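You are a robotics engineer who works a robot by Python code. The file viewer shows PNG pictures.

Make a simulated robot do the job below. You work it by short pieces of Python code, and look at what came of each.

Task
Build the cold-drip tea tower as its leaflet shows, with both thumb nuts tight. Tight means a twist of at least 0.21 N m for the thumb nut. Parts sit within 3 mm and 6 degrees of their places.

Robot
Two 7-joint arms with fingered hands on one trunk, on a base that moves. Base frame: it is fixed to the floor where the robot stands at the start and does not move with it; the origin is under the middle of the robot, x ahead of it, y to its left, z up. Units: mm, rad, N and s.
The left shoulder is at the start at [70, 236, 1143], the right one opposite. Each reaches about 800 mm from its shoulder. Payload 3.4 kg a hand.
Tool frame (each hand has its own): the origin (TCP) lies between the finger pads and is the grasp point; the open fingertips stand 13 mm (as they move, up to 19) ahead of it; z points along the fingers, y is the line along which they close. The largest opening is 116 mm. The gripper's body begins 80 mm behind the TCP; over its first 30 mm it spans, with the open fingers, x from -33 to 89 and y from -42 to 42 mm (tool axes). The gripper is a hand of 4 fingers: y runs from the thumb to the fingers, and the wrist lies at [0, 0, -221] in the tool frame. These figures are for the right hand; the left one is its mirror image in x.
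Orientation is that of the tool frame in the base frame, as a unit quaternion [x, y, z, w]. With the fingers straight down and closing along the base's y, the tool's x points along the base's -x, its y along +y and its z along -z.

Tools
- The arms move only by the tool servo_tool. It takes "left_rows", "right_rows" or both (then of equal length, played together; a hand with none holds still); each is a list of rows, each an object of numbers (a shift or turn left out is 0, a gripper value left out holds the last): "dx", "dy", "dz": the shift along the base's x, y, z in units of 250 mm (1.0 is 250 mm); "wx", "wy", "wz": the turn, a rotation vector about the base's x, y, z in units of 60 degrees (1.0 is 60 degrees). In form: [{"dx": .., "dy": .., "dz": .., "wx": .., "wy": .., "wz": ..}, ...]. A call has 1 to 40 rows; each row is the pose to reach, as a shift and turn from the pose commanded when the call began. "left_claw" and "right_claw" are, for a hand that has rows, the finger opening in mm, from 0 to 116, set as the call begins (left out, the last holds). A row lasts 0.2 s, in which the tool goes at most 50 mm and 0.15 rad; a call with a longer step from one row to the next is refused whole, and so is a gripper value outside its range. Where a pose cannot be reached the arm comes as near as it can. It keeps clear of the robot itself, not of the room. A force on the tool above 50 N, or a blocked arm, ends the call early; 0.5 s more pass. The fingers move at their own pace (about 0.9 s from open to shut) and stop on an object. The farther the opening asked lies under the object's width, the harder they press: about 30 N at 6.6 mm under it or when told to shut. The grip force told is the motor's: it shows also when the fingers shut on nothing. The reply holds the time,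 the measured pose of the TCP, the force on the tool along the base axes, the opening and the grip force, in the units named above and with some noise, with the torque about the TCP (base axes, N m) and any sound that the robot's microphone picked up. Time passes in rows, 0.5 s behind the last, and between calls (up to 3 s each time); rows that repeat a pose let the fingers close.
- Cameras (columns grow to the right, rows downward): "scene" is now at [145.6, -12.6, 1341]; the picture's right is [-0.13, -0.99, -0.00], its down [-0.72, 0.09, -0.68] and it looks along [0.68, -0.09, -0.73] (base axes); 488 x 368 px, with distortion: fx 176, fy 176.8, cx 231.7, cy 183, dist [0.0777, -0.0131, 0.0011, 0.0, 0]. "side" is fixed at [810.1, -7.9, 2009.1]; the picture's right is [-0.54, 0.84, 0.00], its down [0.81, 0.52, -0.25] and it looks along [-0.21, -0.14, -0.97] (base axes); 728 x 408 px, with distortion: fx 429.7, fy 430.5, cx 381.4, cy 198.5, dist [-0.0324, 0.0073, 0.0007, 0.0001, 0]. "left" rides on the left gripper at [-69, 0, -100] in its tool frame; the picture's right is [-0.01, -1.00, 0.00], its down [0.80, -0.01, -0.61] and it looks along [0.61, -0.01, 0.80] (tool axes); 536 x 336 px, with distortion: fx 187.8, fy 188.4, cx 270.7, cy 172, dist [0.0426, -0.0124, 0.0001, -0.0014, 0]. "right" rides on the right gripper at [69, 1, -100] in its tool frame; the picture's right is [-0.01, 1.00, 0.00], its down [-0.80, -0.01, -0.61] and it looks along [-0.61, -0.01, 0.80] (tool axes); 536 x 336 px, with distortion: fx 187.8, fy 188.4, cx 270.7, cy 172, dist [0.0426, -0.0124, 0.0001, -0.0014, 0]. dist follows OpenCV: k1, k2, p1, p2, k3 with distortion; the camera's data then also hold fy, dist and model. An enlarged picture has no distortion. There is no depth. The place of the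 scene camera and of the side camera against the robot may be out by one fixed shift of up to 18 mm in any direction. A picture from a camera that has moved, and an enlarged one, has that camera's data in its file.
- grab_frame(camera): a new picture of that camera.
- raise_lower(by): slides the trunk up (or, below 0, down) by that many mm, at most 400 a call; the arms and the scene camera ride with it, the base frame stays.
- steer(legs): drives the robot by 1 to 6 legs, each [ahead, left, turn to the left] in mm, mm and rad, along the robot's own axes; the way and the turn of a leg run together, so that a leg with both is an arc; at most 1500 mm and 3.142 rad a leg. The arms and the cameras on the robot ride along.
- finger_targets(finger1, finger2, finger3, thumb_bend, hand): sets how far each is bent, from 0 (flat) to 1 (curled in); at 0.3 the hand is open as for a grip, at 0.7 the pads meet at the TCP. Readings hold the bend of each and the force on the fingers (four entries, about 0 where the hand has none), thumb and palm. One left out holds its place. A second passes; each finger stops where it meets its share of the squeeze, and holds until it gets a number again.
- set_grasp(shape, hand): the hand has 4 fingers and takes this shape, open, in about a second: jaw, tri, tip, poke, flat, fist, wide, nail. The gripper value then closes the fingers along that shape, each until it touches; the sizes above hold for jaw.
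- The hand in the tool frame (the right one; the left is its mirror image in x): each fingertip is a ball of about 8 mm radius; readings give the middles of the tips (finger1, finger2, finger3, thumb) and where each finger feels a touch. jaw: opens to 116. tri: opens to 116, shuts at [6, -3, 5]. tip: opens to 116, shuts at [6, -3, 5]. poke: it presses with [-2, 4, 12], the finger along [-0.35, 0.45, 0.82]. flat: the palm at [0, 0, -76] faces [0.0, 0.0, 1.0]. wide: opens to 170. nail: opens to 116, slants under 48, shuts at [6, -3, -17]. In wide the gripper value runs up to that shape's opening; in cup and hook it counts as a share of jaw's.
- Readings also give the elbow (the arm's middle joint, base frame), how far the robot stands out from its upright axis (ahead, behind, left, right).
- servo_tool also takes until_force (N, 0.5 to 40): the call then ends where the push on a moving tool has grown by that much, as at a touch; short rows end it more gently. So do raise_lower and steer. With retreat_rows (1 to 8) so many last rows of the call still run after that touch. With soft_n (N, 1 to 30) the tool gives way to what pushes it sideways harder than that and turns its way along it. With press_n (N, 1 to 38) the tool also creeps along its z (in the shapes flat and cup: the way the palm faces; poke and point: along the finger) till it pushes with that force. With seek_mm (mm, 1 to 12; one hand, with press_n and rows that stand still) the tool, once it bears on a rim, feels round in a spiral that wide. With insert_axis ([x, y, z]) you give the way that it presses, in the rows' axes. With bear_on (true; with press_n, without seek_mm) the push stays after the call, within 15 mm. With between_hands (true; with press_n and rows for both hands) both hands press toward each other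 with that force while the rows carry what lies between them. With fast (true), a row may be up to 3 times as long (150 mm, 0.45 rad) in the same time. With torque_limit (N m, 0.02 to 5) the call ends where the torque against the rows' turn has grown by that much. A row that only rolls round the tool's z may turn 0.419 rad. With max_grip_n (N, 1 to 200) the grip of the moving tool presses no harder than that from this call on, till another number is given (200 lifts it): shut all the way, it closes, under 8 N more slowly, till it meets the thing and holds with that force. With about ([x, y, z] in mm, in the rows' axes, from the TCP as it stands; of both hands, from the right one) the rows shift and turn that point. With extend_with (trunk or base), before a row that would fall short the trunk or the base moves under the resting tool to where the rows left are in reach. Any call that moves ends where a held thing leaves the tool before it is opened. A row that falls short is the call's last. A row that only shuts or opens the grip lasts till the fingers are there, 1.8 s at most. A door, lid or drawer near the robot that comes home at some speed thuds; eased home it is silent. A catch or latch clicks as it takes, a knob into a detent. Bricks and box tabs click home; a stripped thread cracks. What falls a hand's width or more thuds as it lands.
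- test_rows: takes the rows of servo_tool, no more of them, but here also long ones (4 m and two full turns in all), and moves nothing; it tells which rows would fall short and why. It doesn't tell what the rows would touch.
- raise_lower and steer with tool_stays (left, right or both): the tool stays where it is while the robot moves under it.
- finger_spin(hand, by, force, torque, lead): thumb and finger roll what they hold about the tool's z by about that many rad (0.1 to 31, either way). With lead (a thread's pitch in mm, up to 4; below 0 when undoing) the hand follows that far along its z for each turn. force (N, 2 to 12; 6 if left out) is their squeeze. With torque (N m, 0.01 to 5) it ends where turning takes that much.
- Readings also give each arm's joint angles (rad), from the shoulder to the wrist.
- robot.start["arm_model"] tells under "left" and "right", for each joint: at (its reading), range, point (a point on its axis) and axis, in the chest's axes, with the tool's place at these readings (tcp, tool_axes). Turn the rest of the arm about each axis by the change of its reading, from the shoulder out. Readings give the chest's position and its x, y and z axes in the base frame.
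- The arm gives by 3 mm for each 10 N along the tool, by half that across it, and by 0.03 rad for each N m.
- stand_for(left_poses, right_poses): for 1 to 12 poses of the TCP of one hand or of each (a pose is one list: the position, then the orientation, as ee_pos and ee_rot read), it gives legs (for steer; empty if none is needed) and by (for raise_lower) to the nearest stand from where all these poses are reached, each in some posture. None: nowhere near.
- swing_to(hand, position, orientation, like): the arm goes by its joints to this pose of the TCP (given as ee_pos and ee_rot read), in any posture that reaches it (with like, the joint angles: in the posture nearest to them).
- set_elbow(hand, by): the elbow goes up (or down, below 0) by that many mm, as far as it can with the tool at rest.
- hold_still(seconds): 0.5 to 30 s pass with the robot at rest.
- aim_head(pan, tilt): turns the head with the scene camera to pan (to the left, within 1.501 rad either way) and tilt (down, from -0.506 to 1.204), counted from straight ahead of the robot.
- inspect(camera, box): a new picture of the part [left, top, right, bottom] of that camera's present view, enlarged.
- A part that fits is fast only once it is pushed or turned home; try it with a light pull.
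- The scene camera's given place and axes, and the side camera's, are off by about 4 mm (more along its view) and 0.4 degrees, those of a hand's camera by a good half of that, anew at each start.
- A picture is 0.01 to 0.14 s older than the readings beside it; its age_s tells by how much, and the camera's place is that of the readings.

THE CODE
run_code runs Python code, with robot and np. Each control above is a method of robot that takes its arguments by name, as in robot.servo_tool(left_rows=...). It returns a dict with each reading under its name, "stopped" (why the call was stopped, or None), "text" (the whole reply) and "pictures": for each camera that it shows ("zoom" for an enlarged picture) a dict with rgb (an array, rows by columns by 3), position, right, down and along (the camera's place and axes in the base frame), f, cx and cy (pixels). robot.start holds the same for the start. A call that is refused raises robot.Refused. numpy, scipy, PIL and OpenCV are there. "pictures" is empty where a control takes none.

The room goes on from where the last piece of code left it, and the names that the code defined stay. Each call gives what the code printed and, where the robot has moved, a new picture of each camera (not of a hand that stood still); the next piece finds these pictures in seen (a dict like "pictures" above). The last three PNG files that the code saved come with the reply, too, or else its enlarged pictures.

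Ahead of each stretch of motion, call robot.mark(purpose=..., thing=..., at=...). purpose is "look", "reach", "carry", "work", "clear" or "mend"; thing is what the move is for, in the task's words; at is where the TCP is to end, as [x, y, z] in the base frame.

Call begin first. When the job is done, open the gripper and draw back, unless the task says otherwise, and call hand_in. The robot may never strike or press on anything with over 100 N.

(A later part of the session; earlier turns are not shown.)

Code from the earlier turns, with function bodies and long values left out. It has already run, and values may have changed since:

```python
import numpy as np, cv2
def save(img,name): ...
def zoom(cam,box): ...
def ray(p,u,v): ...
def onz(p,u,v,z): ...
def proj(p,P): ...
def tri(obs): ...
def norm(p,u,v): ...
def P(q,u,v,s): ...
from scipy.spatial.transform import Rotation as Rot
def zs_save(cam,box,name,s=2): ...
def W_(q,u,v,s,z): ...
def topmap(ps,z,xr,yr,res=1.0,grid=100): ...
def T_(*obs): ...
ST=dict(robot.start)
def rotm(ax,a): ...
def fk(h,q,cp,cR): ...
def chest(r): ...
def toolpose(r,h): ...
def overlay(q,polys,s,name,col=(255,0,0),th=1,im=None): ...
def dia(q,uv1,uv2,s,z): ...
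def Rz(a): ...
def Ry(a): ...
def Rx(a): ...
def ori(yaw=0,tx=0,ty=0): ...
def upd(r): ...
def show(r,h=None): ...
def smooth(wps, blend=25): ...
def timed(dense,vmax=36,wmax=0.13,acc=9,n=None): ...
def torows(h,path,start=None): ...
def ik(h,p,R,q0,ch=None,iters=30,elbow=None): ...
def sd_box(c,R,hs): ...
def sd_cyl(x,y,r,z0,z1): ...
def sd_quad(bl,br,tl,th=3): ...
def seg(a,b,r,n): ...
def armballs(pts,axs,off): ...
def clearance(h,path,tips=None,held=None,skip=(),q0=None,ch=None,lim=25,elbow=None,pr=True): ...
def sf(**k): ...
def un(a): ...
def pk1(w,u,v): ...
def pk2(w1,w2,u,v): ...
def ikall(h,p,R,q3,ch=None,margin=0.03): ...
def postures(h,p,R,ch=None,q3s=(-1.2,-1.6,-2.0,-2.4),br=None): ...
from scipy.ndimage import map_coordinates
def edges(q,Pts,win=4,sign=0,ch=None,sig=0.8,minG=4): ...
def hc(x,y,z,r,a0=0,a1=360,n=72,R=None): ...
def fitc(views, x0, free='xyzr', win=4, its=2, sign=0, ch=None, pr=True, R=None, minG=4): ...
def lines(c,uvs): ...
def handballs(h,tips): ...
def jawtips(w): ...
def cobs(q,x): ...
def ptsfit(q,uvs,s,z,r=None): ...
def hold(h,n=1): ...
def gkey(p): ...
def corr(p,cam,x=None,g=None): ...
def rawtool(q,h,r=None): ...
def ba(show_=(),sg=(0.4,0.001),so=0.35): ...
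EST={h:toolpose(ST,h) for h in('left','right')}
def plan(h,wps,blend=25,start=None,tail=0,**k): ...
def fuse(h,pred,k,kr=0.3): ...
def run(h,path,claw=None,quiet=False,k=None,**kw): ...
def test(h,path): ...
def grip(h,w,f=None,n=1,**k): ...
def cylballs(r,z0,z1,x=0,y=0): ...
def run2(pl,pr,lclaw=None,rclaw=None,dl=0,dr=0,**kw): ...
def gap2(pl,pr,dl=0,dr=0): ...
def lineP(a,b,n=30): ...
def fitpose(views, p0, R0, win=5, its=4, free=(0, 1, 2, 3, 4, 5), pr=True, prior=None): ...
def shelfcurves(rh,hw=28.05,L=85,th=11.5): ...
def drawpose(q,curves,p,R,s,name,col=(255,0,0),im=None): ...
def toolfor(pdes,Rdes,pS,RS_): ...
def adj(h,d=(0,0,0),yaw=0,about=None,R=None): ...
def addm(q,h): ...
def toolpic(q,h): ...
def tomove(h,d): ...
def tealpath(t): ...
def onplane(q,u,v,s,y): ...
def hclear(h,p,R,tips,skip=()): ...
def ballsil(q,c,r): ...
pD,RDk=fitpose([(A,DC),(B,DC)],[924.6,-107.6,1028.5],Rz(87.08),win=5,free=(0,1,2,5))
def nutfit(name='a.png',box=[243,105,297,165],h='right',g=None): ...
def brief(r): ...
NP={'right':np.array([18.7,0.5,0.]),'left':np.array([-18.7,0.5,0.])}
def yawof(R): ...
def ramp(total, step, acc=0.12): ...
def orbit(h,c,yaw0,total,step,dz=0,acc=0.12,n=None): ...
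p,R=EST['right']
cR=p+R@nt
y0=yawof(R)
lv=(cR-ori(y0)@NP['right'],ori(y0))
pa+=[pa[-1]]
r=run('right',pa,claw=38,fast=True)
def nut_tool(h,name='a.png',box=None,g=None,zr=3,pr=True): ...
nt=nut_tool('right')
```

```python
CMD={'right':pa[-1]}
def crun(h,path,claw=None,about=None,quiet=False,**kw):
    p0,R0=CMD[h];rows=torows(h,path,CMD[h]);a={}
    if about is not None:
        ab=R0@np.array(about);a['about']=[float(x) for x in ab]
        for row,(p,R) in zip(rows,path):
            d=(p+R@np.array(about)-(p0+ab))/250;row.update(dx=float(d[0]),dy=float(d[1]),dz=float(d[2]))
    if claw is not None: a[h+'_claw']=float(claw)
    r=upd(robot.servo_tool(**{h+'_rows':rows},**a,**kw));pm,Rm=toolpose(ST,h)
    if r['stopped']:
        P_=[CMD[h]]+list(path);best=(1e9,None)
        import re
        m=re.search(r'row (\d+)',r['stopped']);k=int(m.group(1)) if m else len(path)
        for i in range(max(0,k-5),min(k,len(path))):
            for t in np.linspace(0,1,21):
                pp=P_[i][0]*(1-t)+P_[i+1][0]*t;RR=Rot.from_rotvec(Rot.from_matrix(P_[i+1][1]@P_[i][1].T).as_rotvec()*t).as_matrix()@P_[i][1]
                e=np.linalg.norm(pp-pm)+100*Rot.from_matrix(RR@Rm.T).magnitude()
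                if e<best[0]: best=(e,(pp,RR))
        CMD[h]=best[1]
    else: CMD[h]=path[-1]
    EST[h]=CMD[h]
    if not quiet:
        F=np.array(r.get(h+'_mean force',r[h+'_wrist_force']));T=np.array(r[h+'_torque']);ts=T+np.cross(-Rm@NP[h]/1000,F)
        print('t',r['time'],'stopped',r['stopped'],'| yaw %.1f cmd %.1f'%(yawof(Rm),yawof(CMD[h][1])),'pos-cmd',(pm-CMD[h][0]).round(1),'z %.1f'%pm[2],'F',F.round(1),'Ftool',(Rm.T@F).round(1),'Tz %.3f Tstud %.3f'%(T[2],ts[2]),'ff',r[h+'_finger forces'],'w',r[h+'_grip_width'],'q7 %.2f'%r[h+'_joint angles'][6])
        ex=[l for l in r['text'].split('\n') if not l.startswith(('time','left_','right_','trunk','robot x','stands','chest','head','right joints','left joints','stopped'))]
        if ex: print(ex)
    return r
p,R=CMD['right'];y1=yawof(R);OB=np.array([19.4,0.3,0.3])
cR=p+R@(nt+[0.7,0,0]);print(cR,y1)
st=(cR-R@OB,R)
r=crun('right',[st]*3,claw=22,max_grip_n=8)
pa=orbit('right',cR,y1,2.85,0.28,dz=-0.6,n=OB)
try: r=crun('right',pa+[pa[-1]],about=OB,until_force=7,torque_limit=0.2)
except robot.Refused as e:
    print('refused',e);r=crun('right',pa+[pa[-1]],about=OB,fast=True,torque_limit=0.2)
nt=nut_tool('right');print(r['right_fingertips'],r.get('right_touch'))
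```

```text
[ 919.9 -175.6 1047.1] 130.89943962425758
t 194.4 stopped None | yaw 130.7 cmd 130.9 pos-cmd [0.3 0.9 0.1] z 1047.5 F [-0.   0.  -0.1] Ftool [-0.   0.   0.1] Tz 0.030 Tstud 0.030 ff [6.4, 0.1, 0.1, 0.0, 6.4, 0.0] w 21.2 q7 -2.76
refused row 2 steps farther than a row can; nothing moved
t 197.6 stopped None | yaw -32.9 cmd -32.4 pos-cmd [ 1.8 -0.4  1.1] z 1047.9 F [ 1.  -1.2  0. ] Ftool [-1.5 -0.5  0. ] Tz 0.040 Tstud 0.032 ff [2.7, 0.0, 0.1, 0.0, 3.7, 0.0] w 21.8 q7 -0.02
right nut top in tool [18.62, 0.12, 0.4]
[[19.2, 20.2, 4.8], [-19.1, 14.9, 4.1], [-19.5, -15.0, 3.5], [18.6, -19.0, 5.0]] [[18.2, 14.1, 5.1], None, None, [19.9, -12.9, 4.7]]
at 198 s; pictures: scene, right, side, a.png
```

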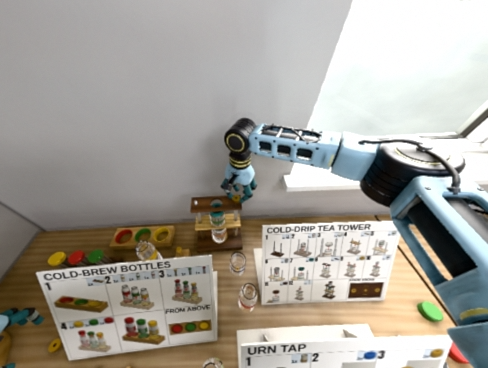

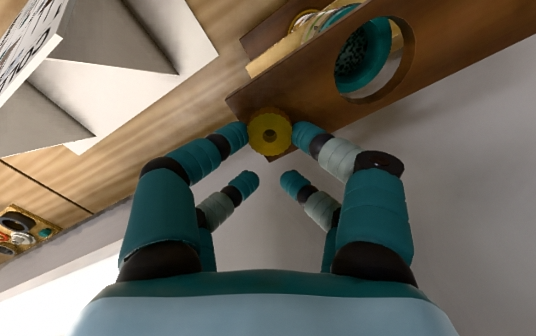

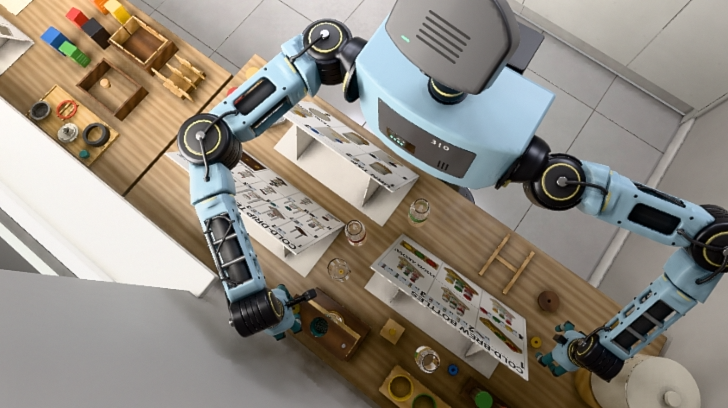

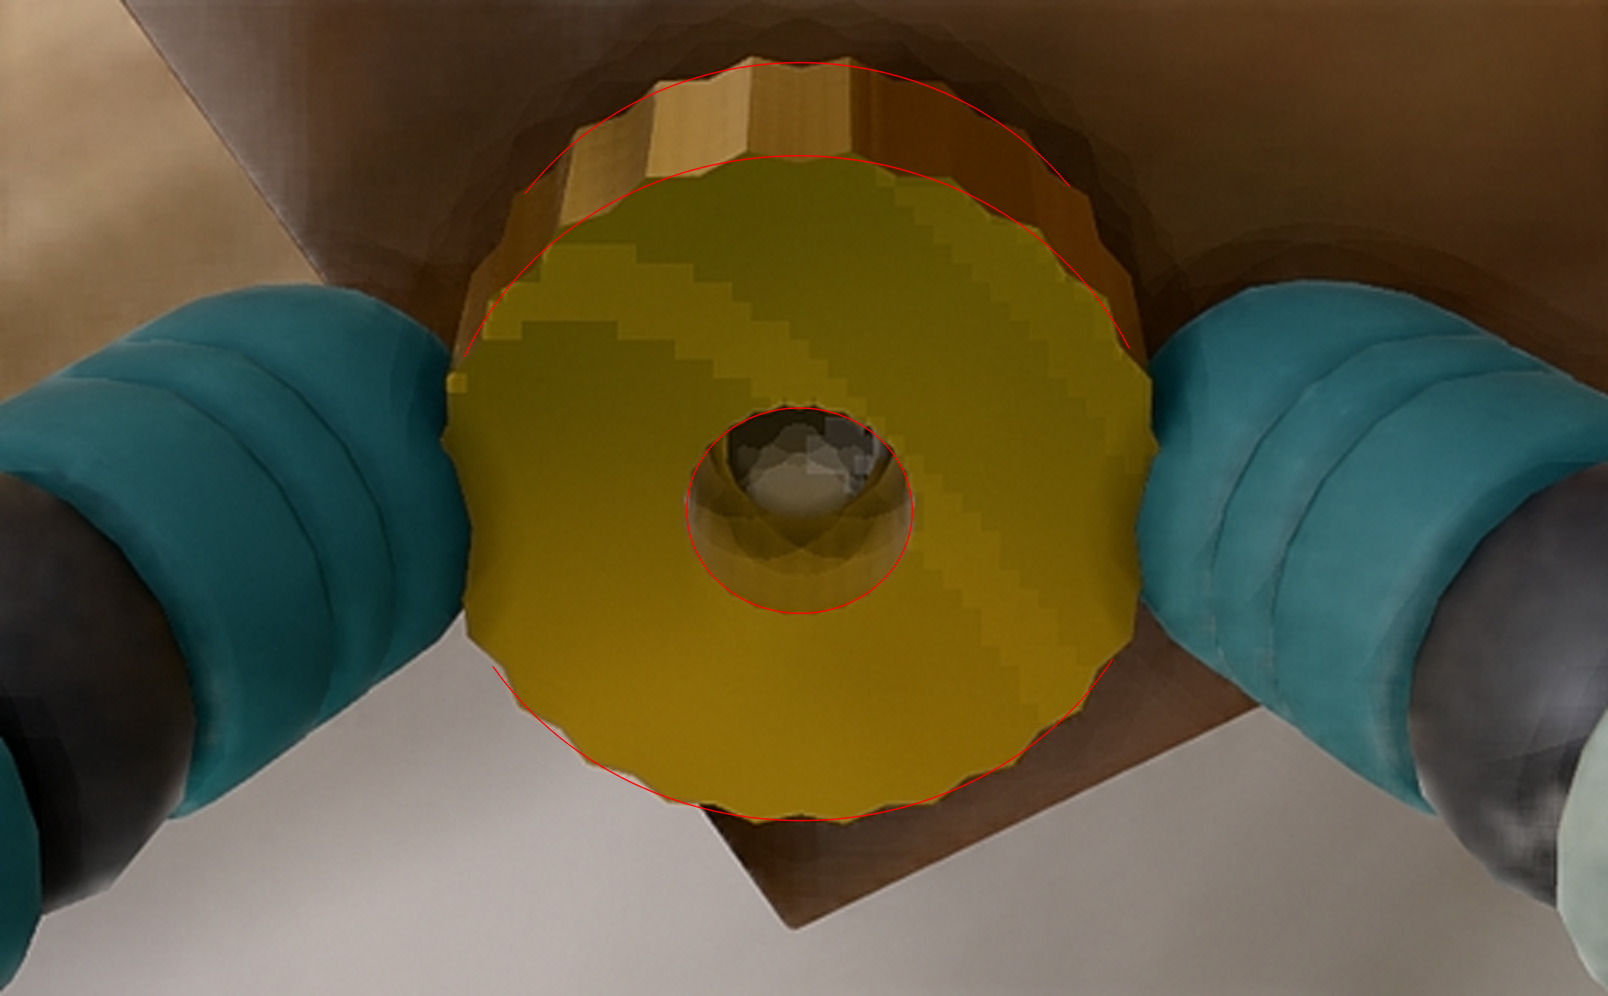

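```python
p,R=CMD['right'];c1=p+R@OB
pa=orbit('right',c1,yawof(R),2.85,0.3,dz=-0.6,n=OB)
r=crun('right',pa+[pa[-1]],claw=19,about=OB,fast=True,torque_limit=0.2)
nt=nut_tool('right');print(r['right_fingertips'],r.get('right_touch'))
B=zs_save('scene',[222,182,258,212],'b.png',3)
S1=zs_save('right',[170,20,370,220],'c.png',3)
```

```text
t 200.8 stopped None | yaw 163.8 cmd 164.3 pos-cmd [0.9 2.4 1.7] z 1047.9 F [ 1.1  0.9 -1.3] Ftool [ 0.8 -1.2  1.3] Tz 0.020 Tstud -0.002 ff [6.1, 0.0, 0.1, 0.0, 6.4, 0.1] w 20.3 q7 2.96
right nut top in tool [18.95, 0.44, 0.06]
[[19.2, 20.2, 4.8], [-19.1, 7.9, 0.6], [-18.9, -9.4, 1.6], [18.7, -19.2, 3.1]] [[18.0, 14.2, 5.6], None, None, [18.7, -13.1, 5.2]]
at 201 s; pictures: scene, right, side, a.png, b.png, c.png
```

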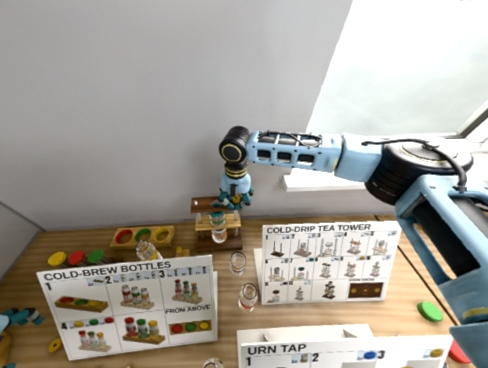

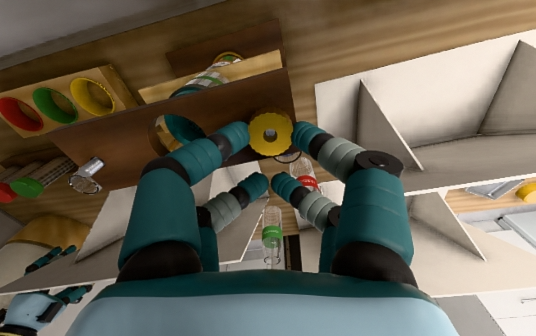

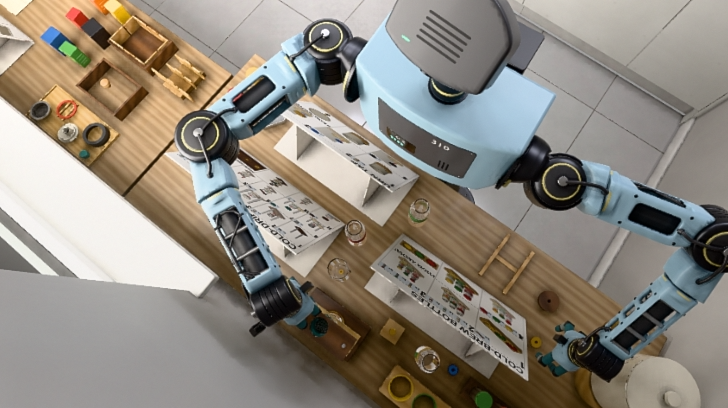

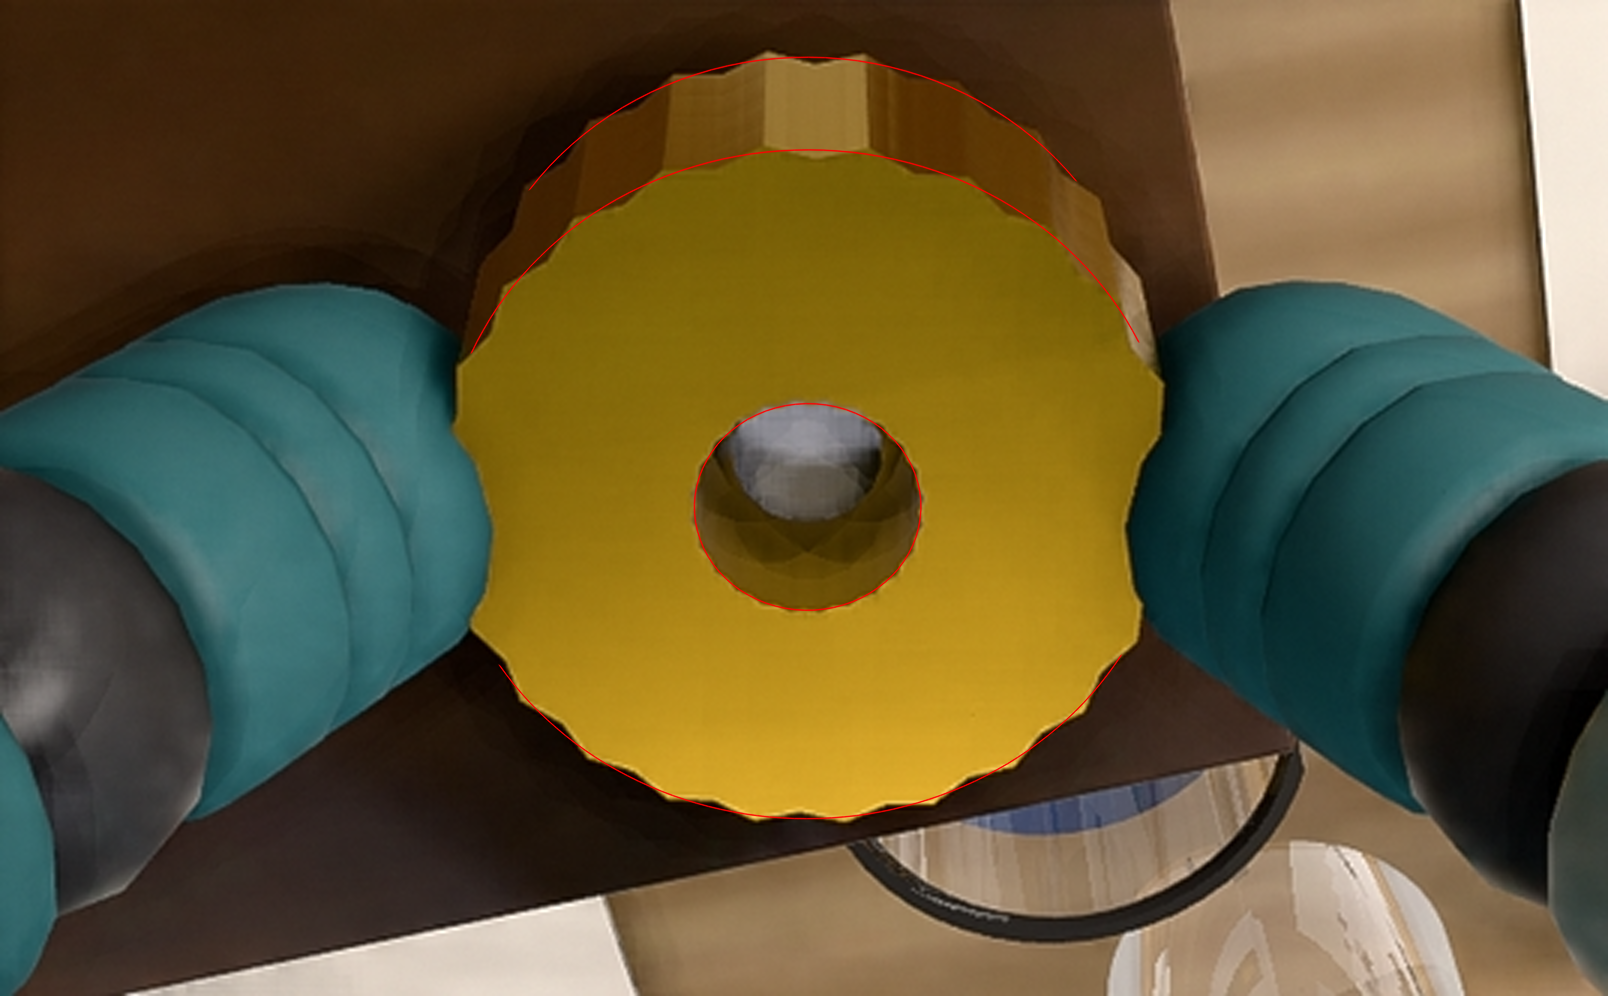

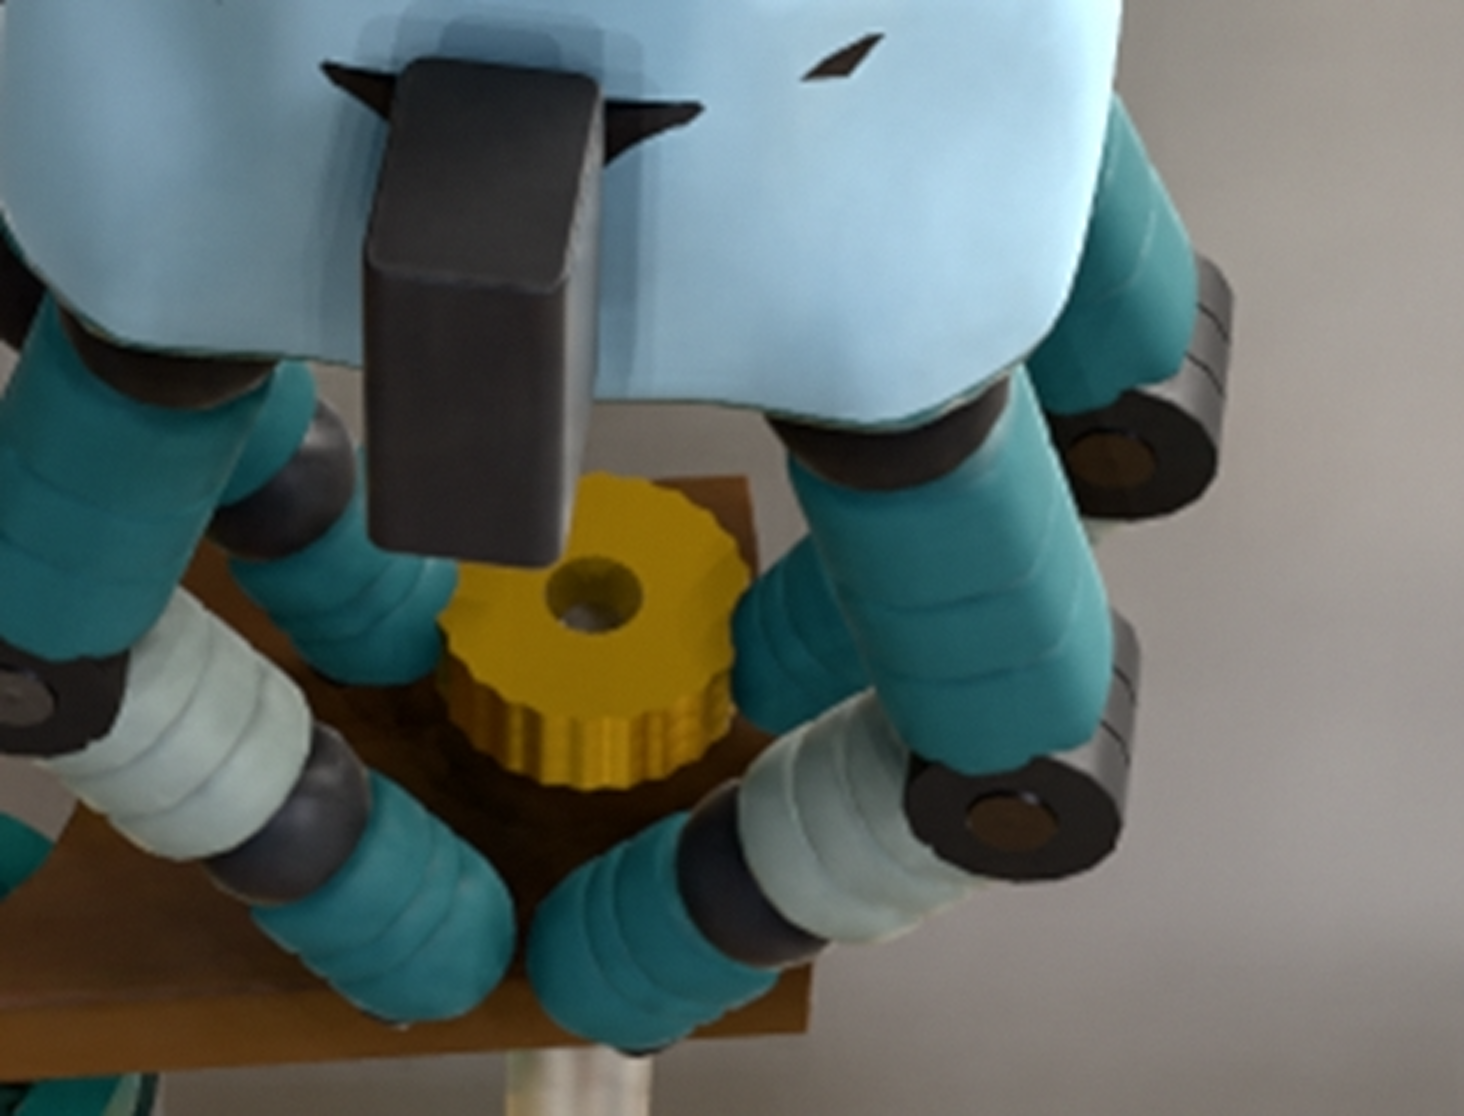

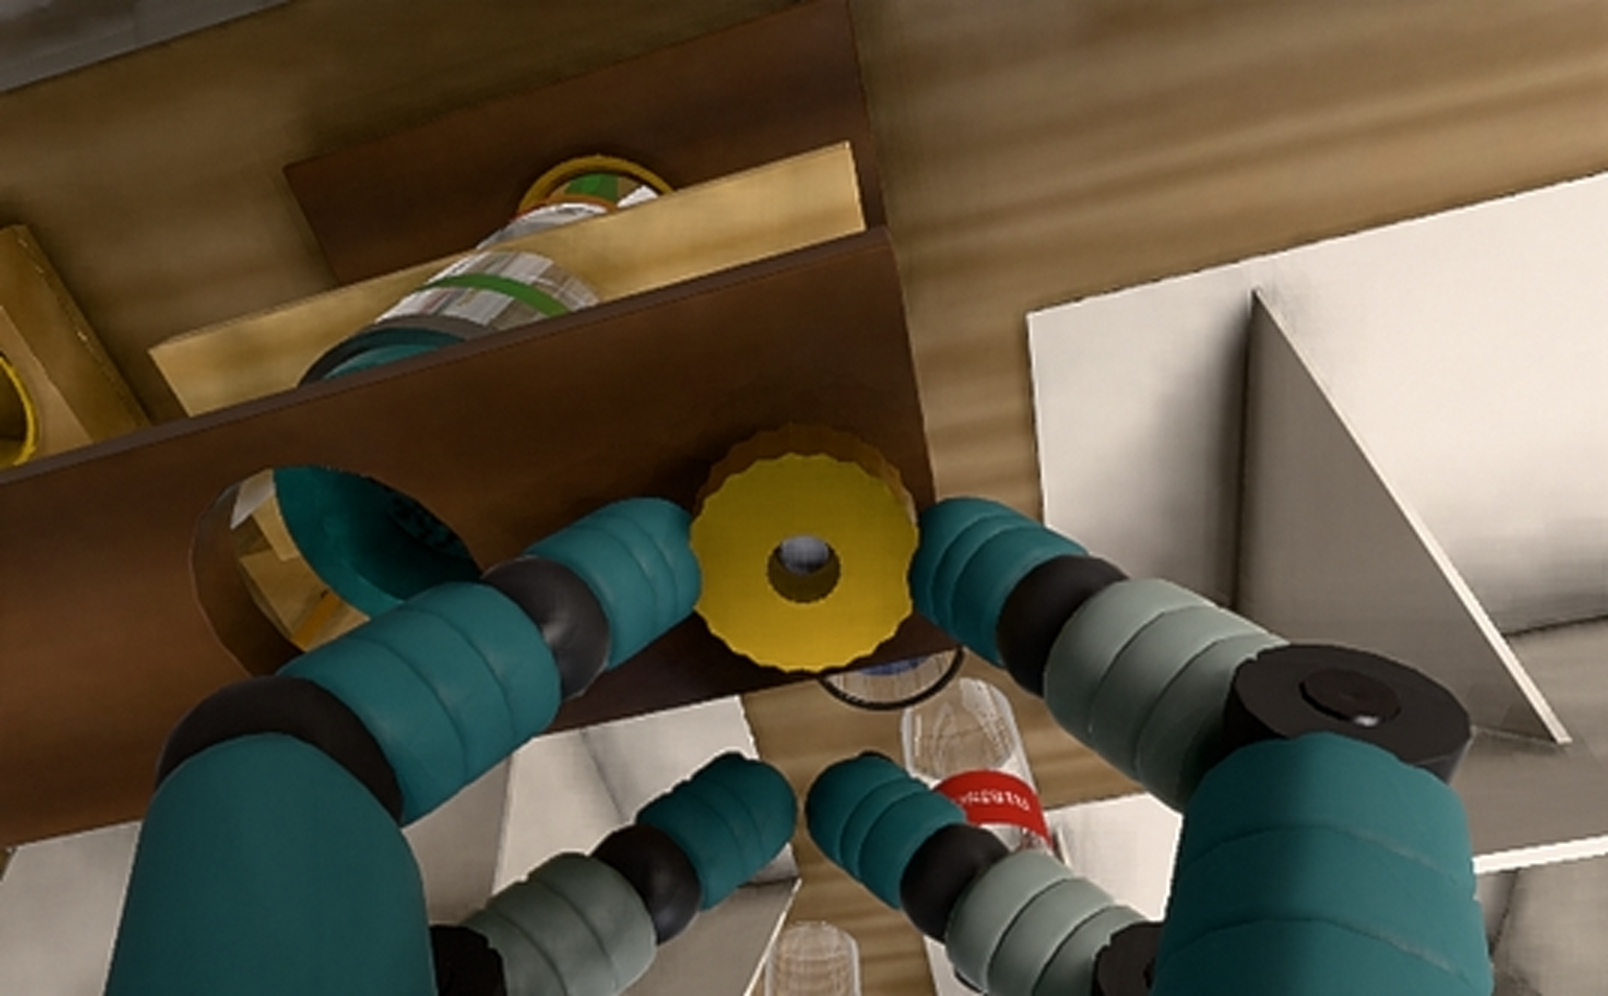

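```python
def depth(N,u,v,nt,h='right',r=3.0):
    tp=toolpic(N,h);p_,uu,vv=P(tp,u,v,3);o,d=ray(tp,uu,vv);x=nt[0]-np.sign(nt[0])*r;X=o+d*(x-o[0])/d[0];return X[2]-nt[2]
Nn=zoom('right',[241,103,299,167]);Nn['cam']='right'
print('now',depth(Nn,808,521,nt))
Z=zs_save('right',[259,125,281,147],'a.png',3)
DCe=[lineP([-83,-28.05,0],[-10,-28.05,0],60),lineP([-85,-26,0],[-85,-5,0],20),lineP([-83,28.05,0],[-72,28.05,0],10),lineP([-50,28.05,0],[-35,28.05,0],15),hc(0,0,0,21.3,-120,60,40)]
pD2,RD2=fitpose([(S1,DCe)],pD,RDk,win=8,free=(0,1,2,5))
pn,_=fitpose([(S1,[hc(0,0,0,4.37),hc(0,0,0,14.07,-60,50,40),hc(0,0,0,14.07,110,220,40)])],toolpose(ST,'right')[0]+toolpose(ST,'right')[1]@nt,np.eye(3),win=6,free=(0,1,2))
print(RD2.T@(pn-pD2))
drawpose(S1,DCe,pD2,RD2,3,'b.png')
print(ST['chest position'])
```

```text
now 4.96179343275503
pose [925.95, -107.13, 1026.36] rot deg [0.0, 0.0, 0.08] med px 0.09 n 94
pose [919.92, -174.21, 1046.15] rot deg [0.0, 0.0, 0.0] med px 0.14 n 152
[-67.3   2.3  19.8]
[409.0, -106.4, 1302.8]
at 201 s; pictures: a.png, b.png
```

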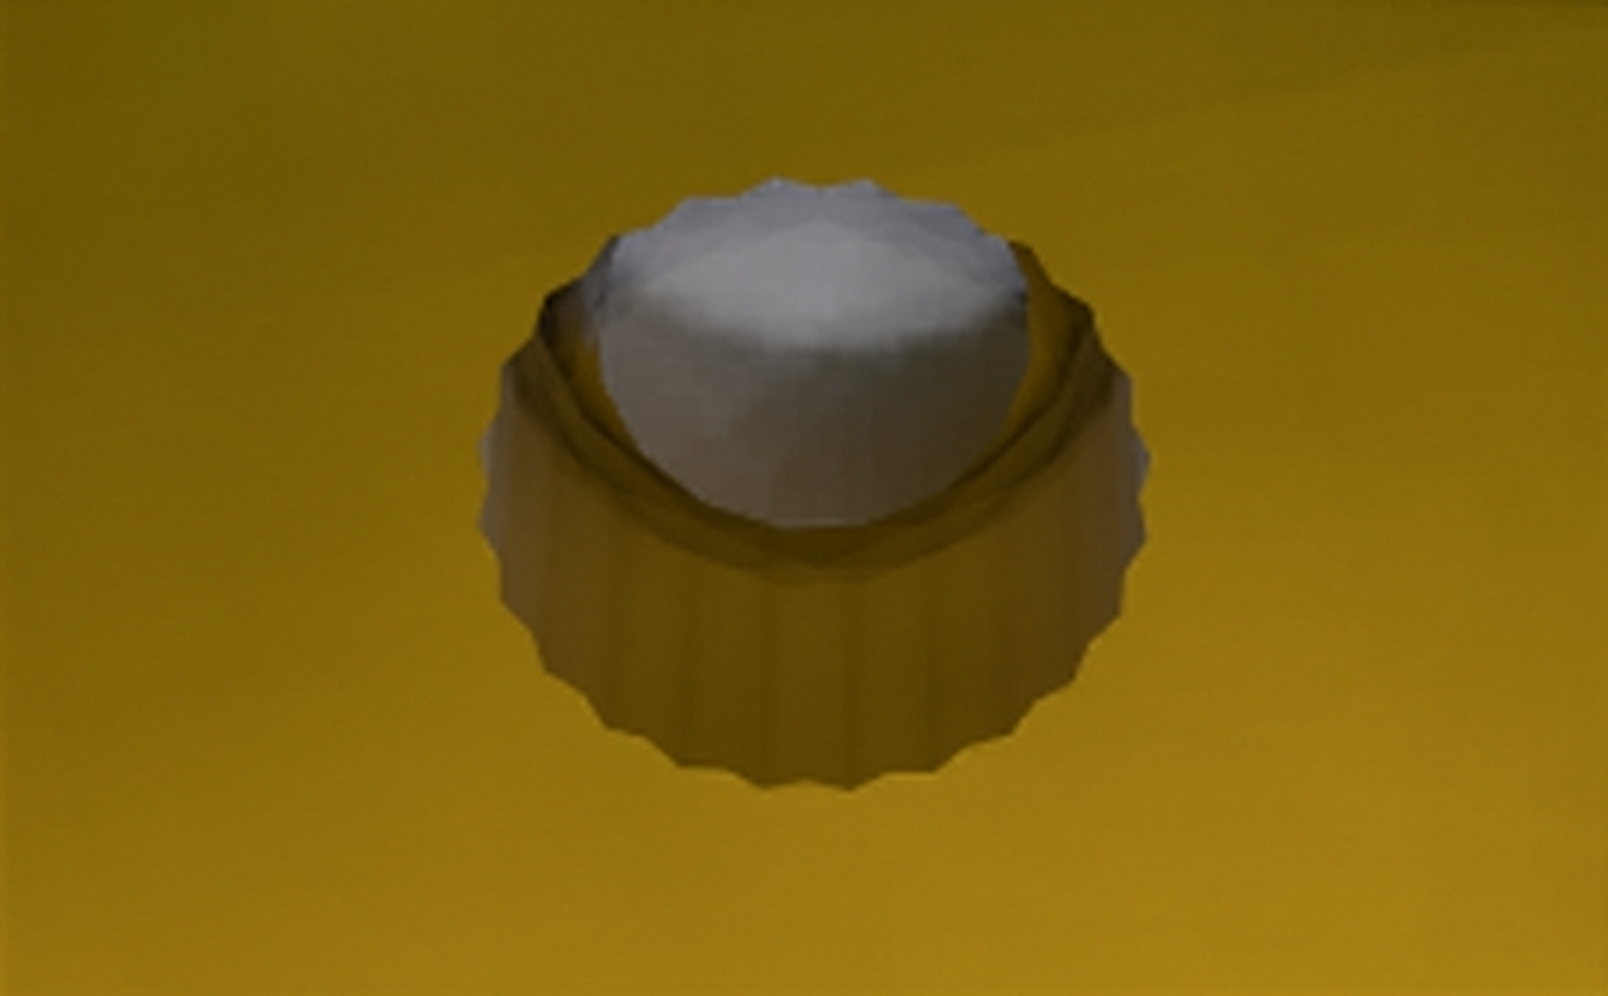

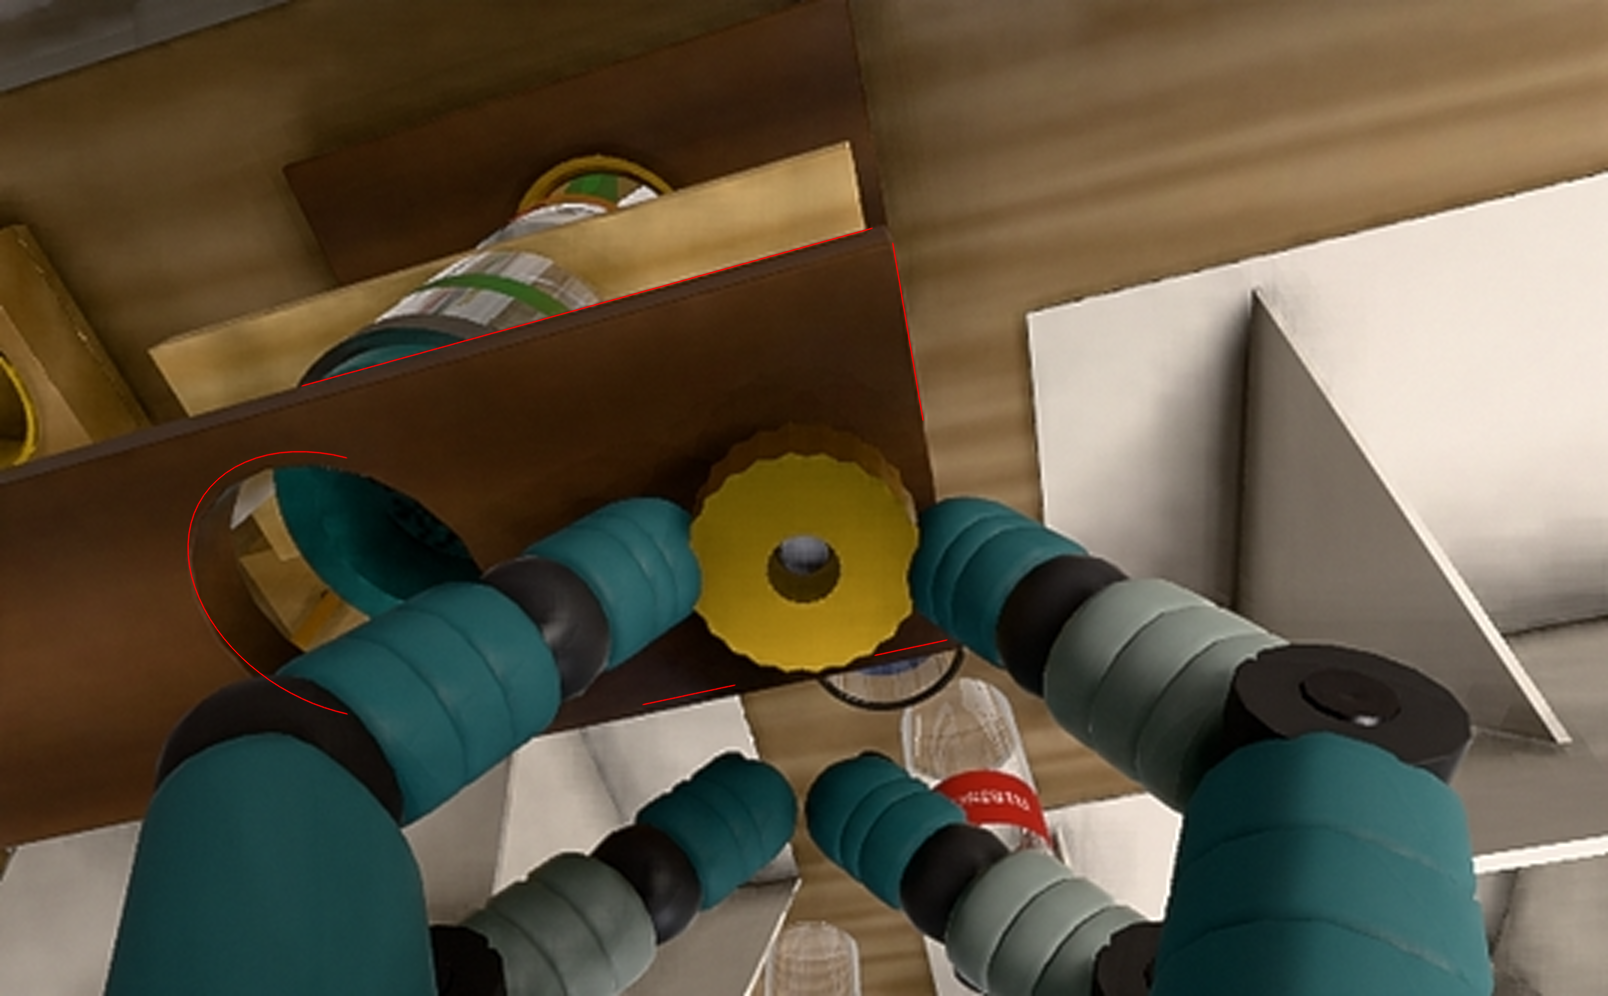

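```python
OBS_={'right':np.array([19.4,0.3,0.3]),'left':np.array([-19.4,0.3,0.3])}
BIAS={'right':np.array([0.7,0,0]),'left':np.array([-0.7,0,0])}
LOG=[]
def rewind(h,ang,nt,step=0.42):
    OB=OBS_[h];p,R=CMD[h];c=p+R@(nt+BIAS[h])
    pa=[(p,R)]+orbit(h,c,yawof(R),-ang,step,n=OB,acc=0.16)
    return crun(h,pa,claw=38,fast=True)
def stroke(h,ang,nt,pitch=1.3,step=0.38,claw=19,f=8,tl=0.16,zmin=None):
    OB=OBS_[h];p,R=CMD[h];c=p+R@(nt+BIAS[h])
    if zmin is not None: c[2]=max(c[2],zmin)
    dz=-pitch*ang/6.283
    if zmin is not None: dz=max(dz,zmin-c[2])
    st=(c-R@OB,R);pa=[st]*2+orbit(h,c,yawof(R),ang,step,dz=dz,n=OB,acc=0.14)
    return crun(h,pa,claw=claw,max_grip_n=f,about=OB,fast=True,torque_limit=tl)
def look(h,name='a.png'):
    nt=nut_tool(h,name,pr=False);p,R=CMD[h];c=p+R@(nt+BIAS[h]);pm,Rm=toolpose(ST,h)
    print('   nut in tool',nt.round(1),'axis(cmd)',c.round(1),'top z (read) %.1f'%(pm+Rm@nt)[2]);return nt
for i in range(3):
    r=rewind('right',5.7 if i==0 else 5.62,nt);nt=look('right')
    if r['stopped'] or np.abs(nt-NP['right']).max()>3.2: break
    r=stroke('right',5.62,nt);nt=look('right')
    if r['stopped'] or np.abs(nt-NP['right']).max()>3.2: break
B=zs_save('scene',[222,182,258,212],'b.png',3)
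```

```text
t 205.6 stopped None | yaw 130.6 cmd 130.9 pos-cmd [1.8 0.9 1.5] z 1048.0 F [ 0.4 -0.4  0. ] Ftool [ 0.6 -0.  -0. ] Tz -0.010 Tstud -0.011 ff [0.0, 0.1, 0.0, 0.0, 0.0, 0.0] w 37.8 q7 -2.76
   nut in tool [19.   0.9  0.8] axis(cmd) [ 919.9 -176.5 1045.7] top z (read) 1047.2
t 210.6 stopped None | yaw 168.6 cmd 168.9 pos-cmd [ 0.4  2.  -0.1] z 1044.7 F [-0.3  2.7  0.4] Ftool [-0.8 -2.6 -0.4] Tz 0.110 Tstud 0.062 ff [5.9, 0.1, 0.0, 0.0, 8.9, 0.0] w 21.5 q7 2.87
   nut in tool [18.5 -0.5 -0.2] axis(cmd) [ 919.8 -175.6 1045. ] top z (read) 1044.9
t 215.1 stopped None | yaw 130.5 cmd 130.9 pos-cmd [ 1.3  1.1 -0.9] z 1044.4 F [-0.3  0.2 -0.4] Ftool [-0.3  0.1  0.4] Tz 0.010 Tstud 0.012 ff [0.0, 0.0, 0.0, 0.0, 0.0, 0.0] w 38.2 q7 -2.76
   nut in tool [18.9  0.9 -0.4] axis(cmd) [ 919.5 -176.2 1045.7] top z (read) 1044.9
t 220.3 stopped None | yaw 168.5 cmd 168.9 pos-cmd [0.4 0.9 1.2] z 1046.0 F [ 1.   1.9 -0.5] Ftool [ 0.6 -2.1  0.5] Tz 0.050 Tstud 0.011 ff [3.4, 0.1, 0.0, 0.0, 4.6, 0.0] w 21.7 q7 2.83
   nut in tool [18.9 -0.5  1.4] axis(cmd) [ 919.8 -175.5 1043.4] top z (read) 1044.5
t 225.0 stopped None | yaw 130.7 cmd 130.9 pos-cmd [ 0.1  0.2 -1. ] z 1042.7 F [ 0.3 -0.2  0.5] Ftool [ 0.4 -0.1 -0.5] Tz 0.000 Tstud -0.002 ff [0.1, 0.0, 0.1, 0.1, 0.1, 0.0] w 37.8 q7 -2.76
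   nut in tool [19.3 -0.5  0.1] axis(cmd) [ 920.8 -175.4 1043.6] top z (read) 1042.8
t 229.2 stopped None | yaw 168.4 cmd 168.9 pos-cmd [1.  1.5 0.2] z 1043.0 F [-0.3  0.1  0.4] Ftool [-0.3 -0.  -0.4] Tz 0.000 Tstud -0.001 ff [7.5, 0.1, 0.0, 0.1, 7.1, 0.0] w 21.2 q7 2.83
   nut in tool [18.2  0.5  0. ] axis(cmd) [ 920.3 -175.5 1042.7] top z (read) 1042.9
at 229 s; pictures: scene, right, side, a.png, b.png
```

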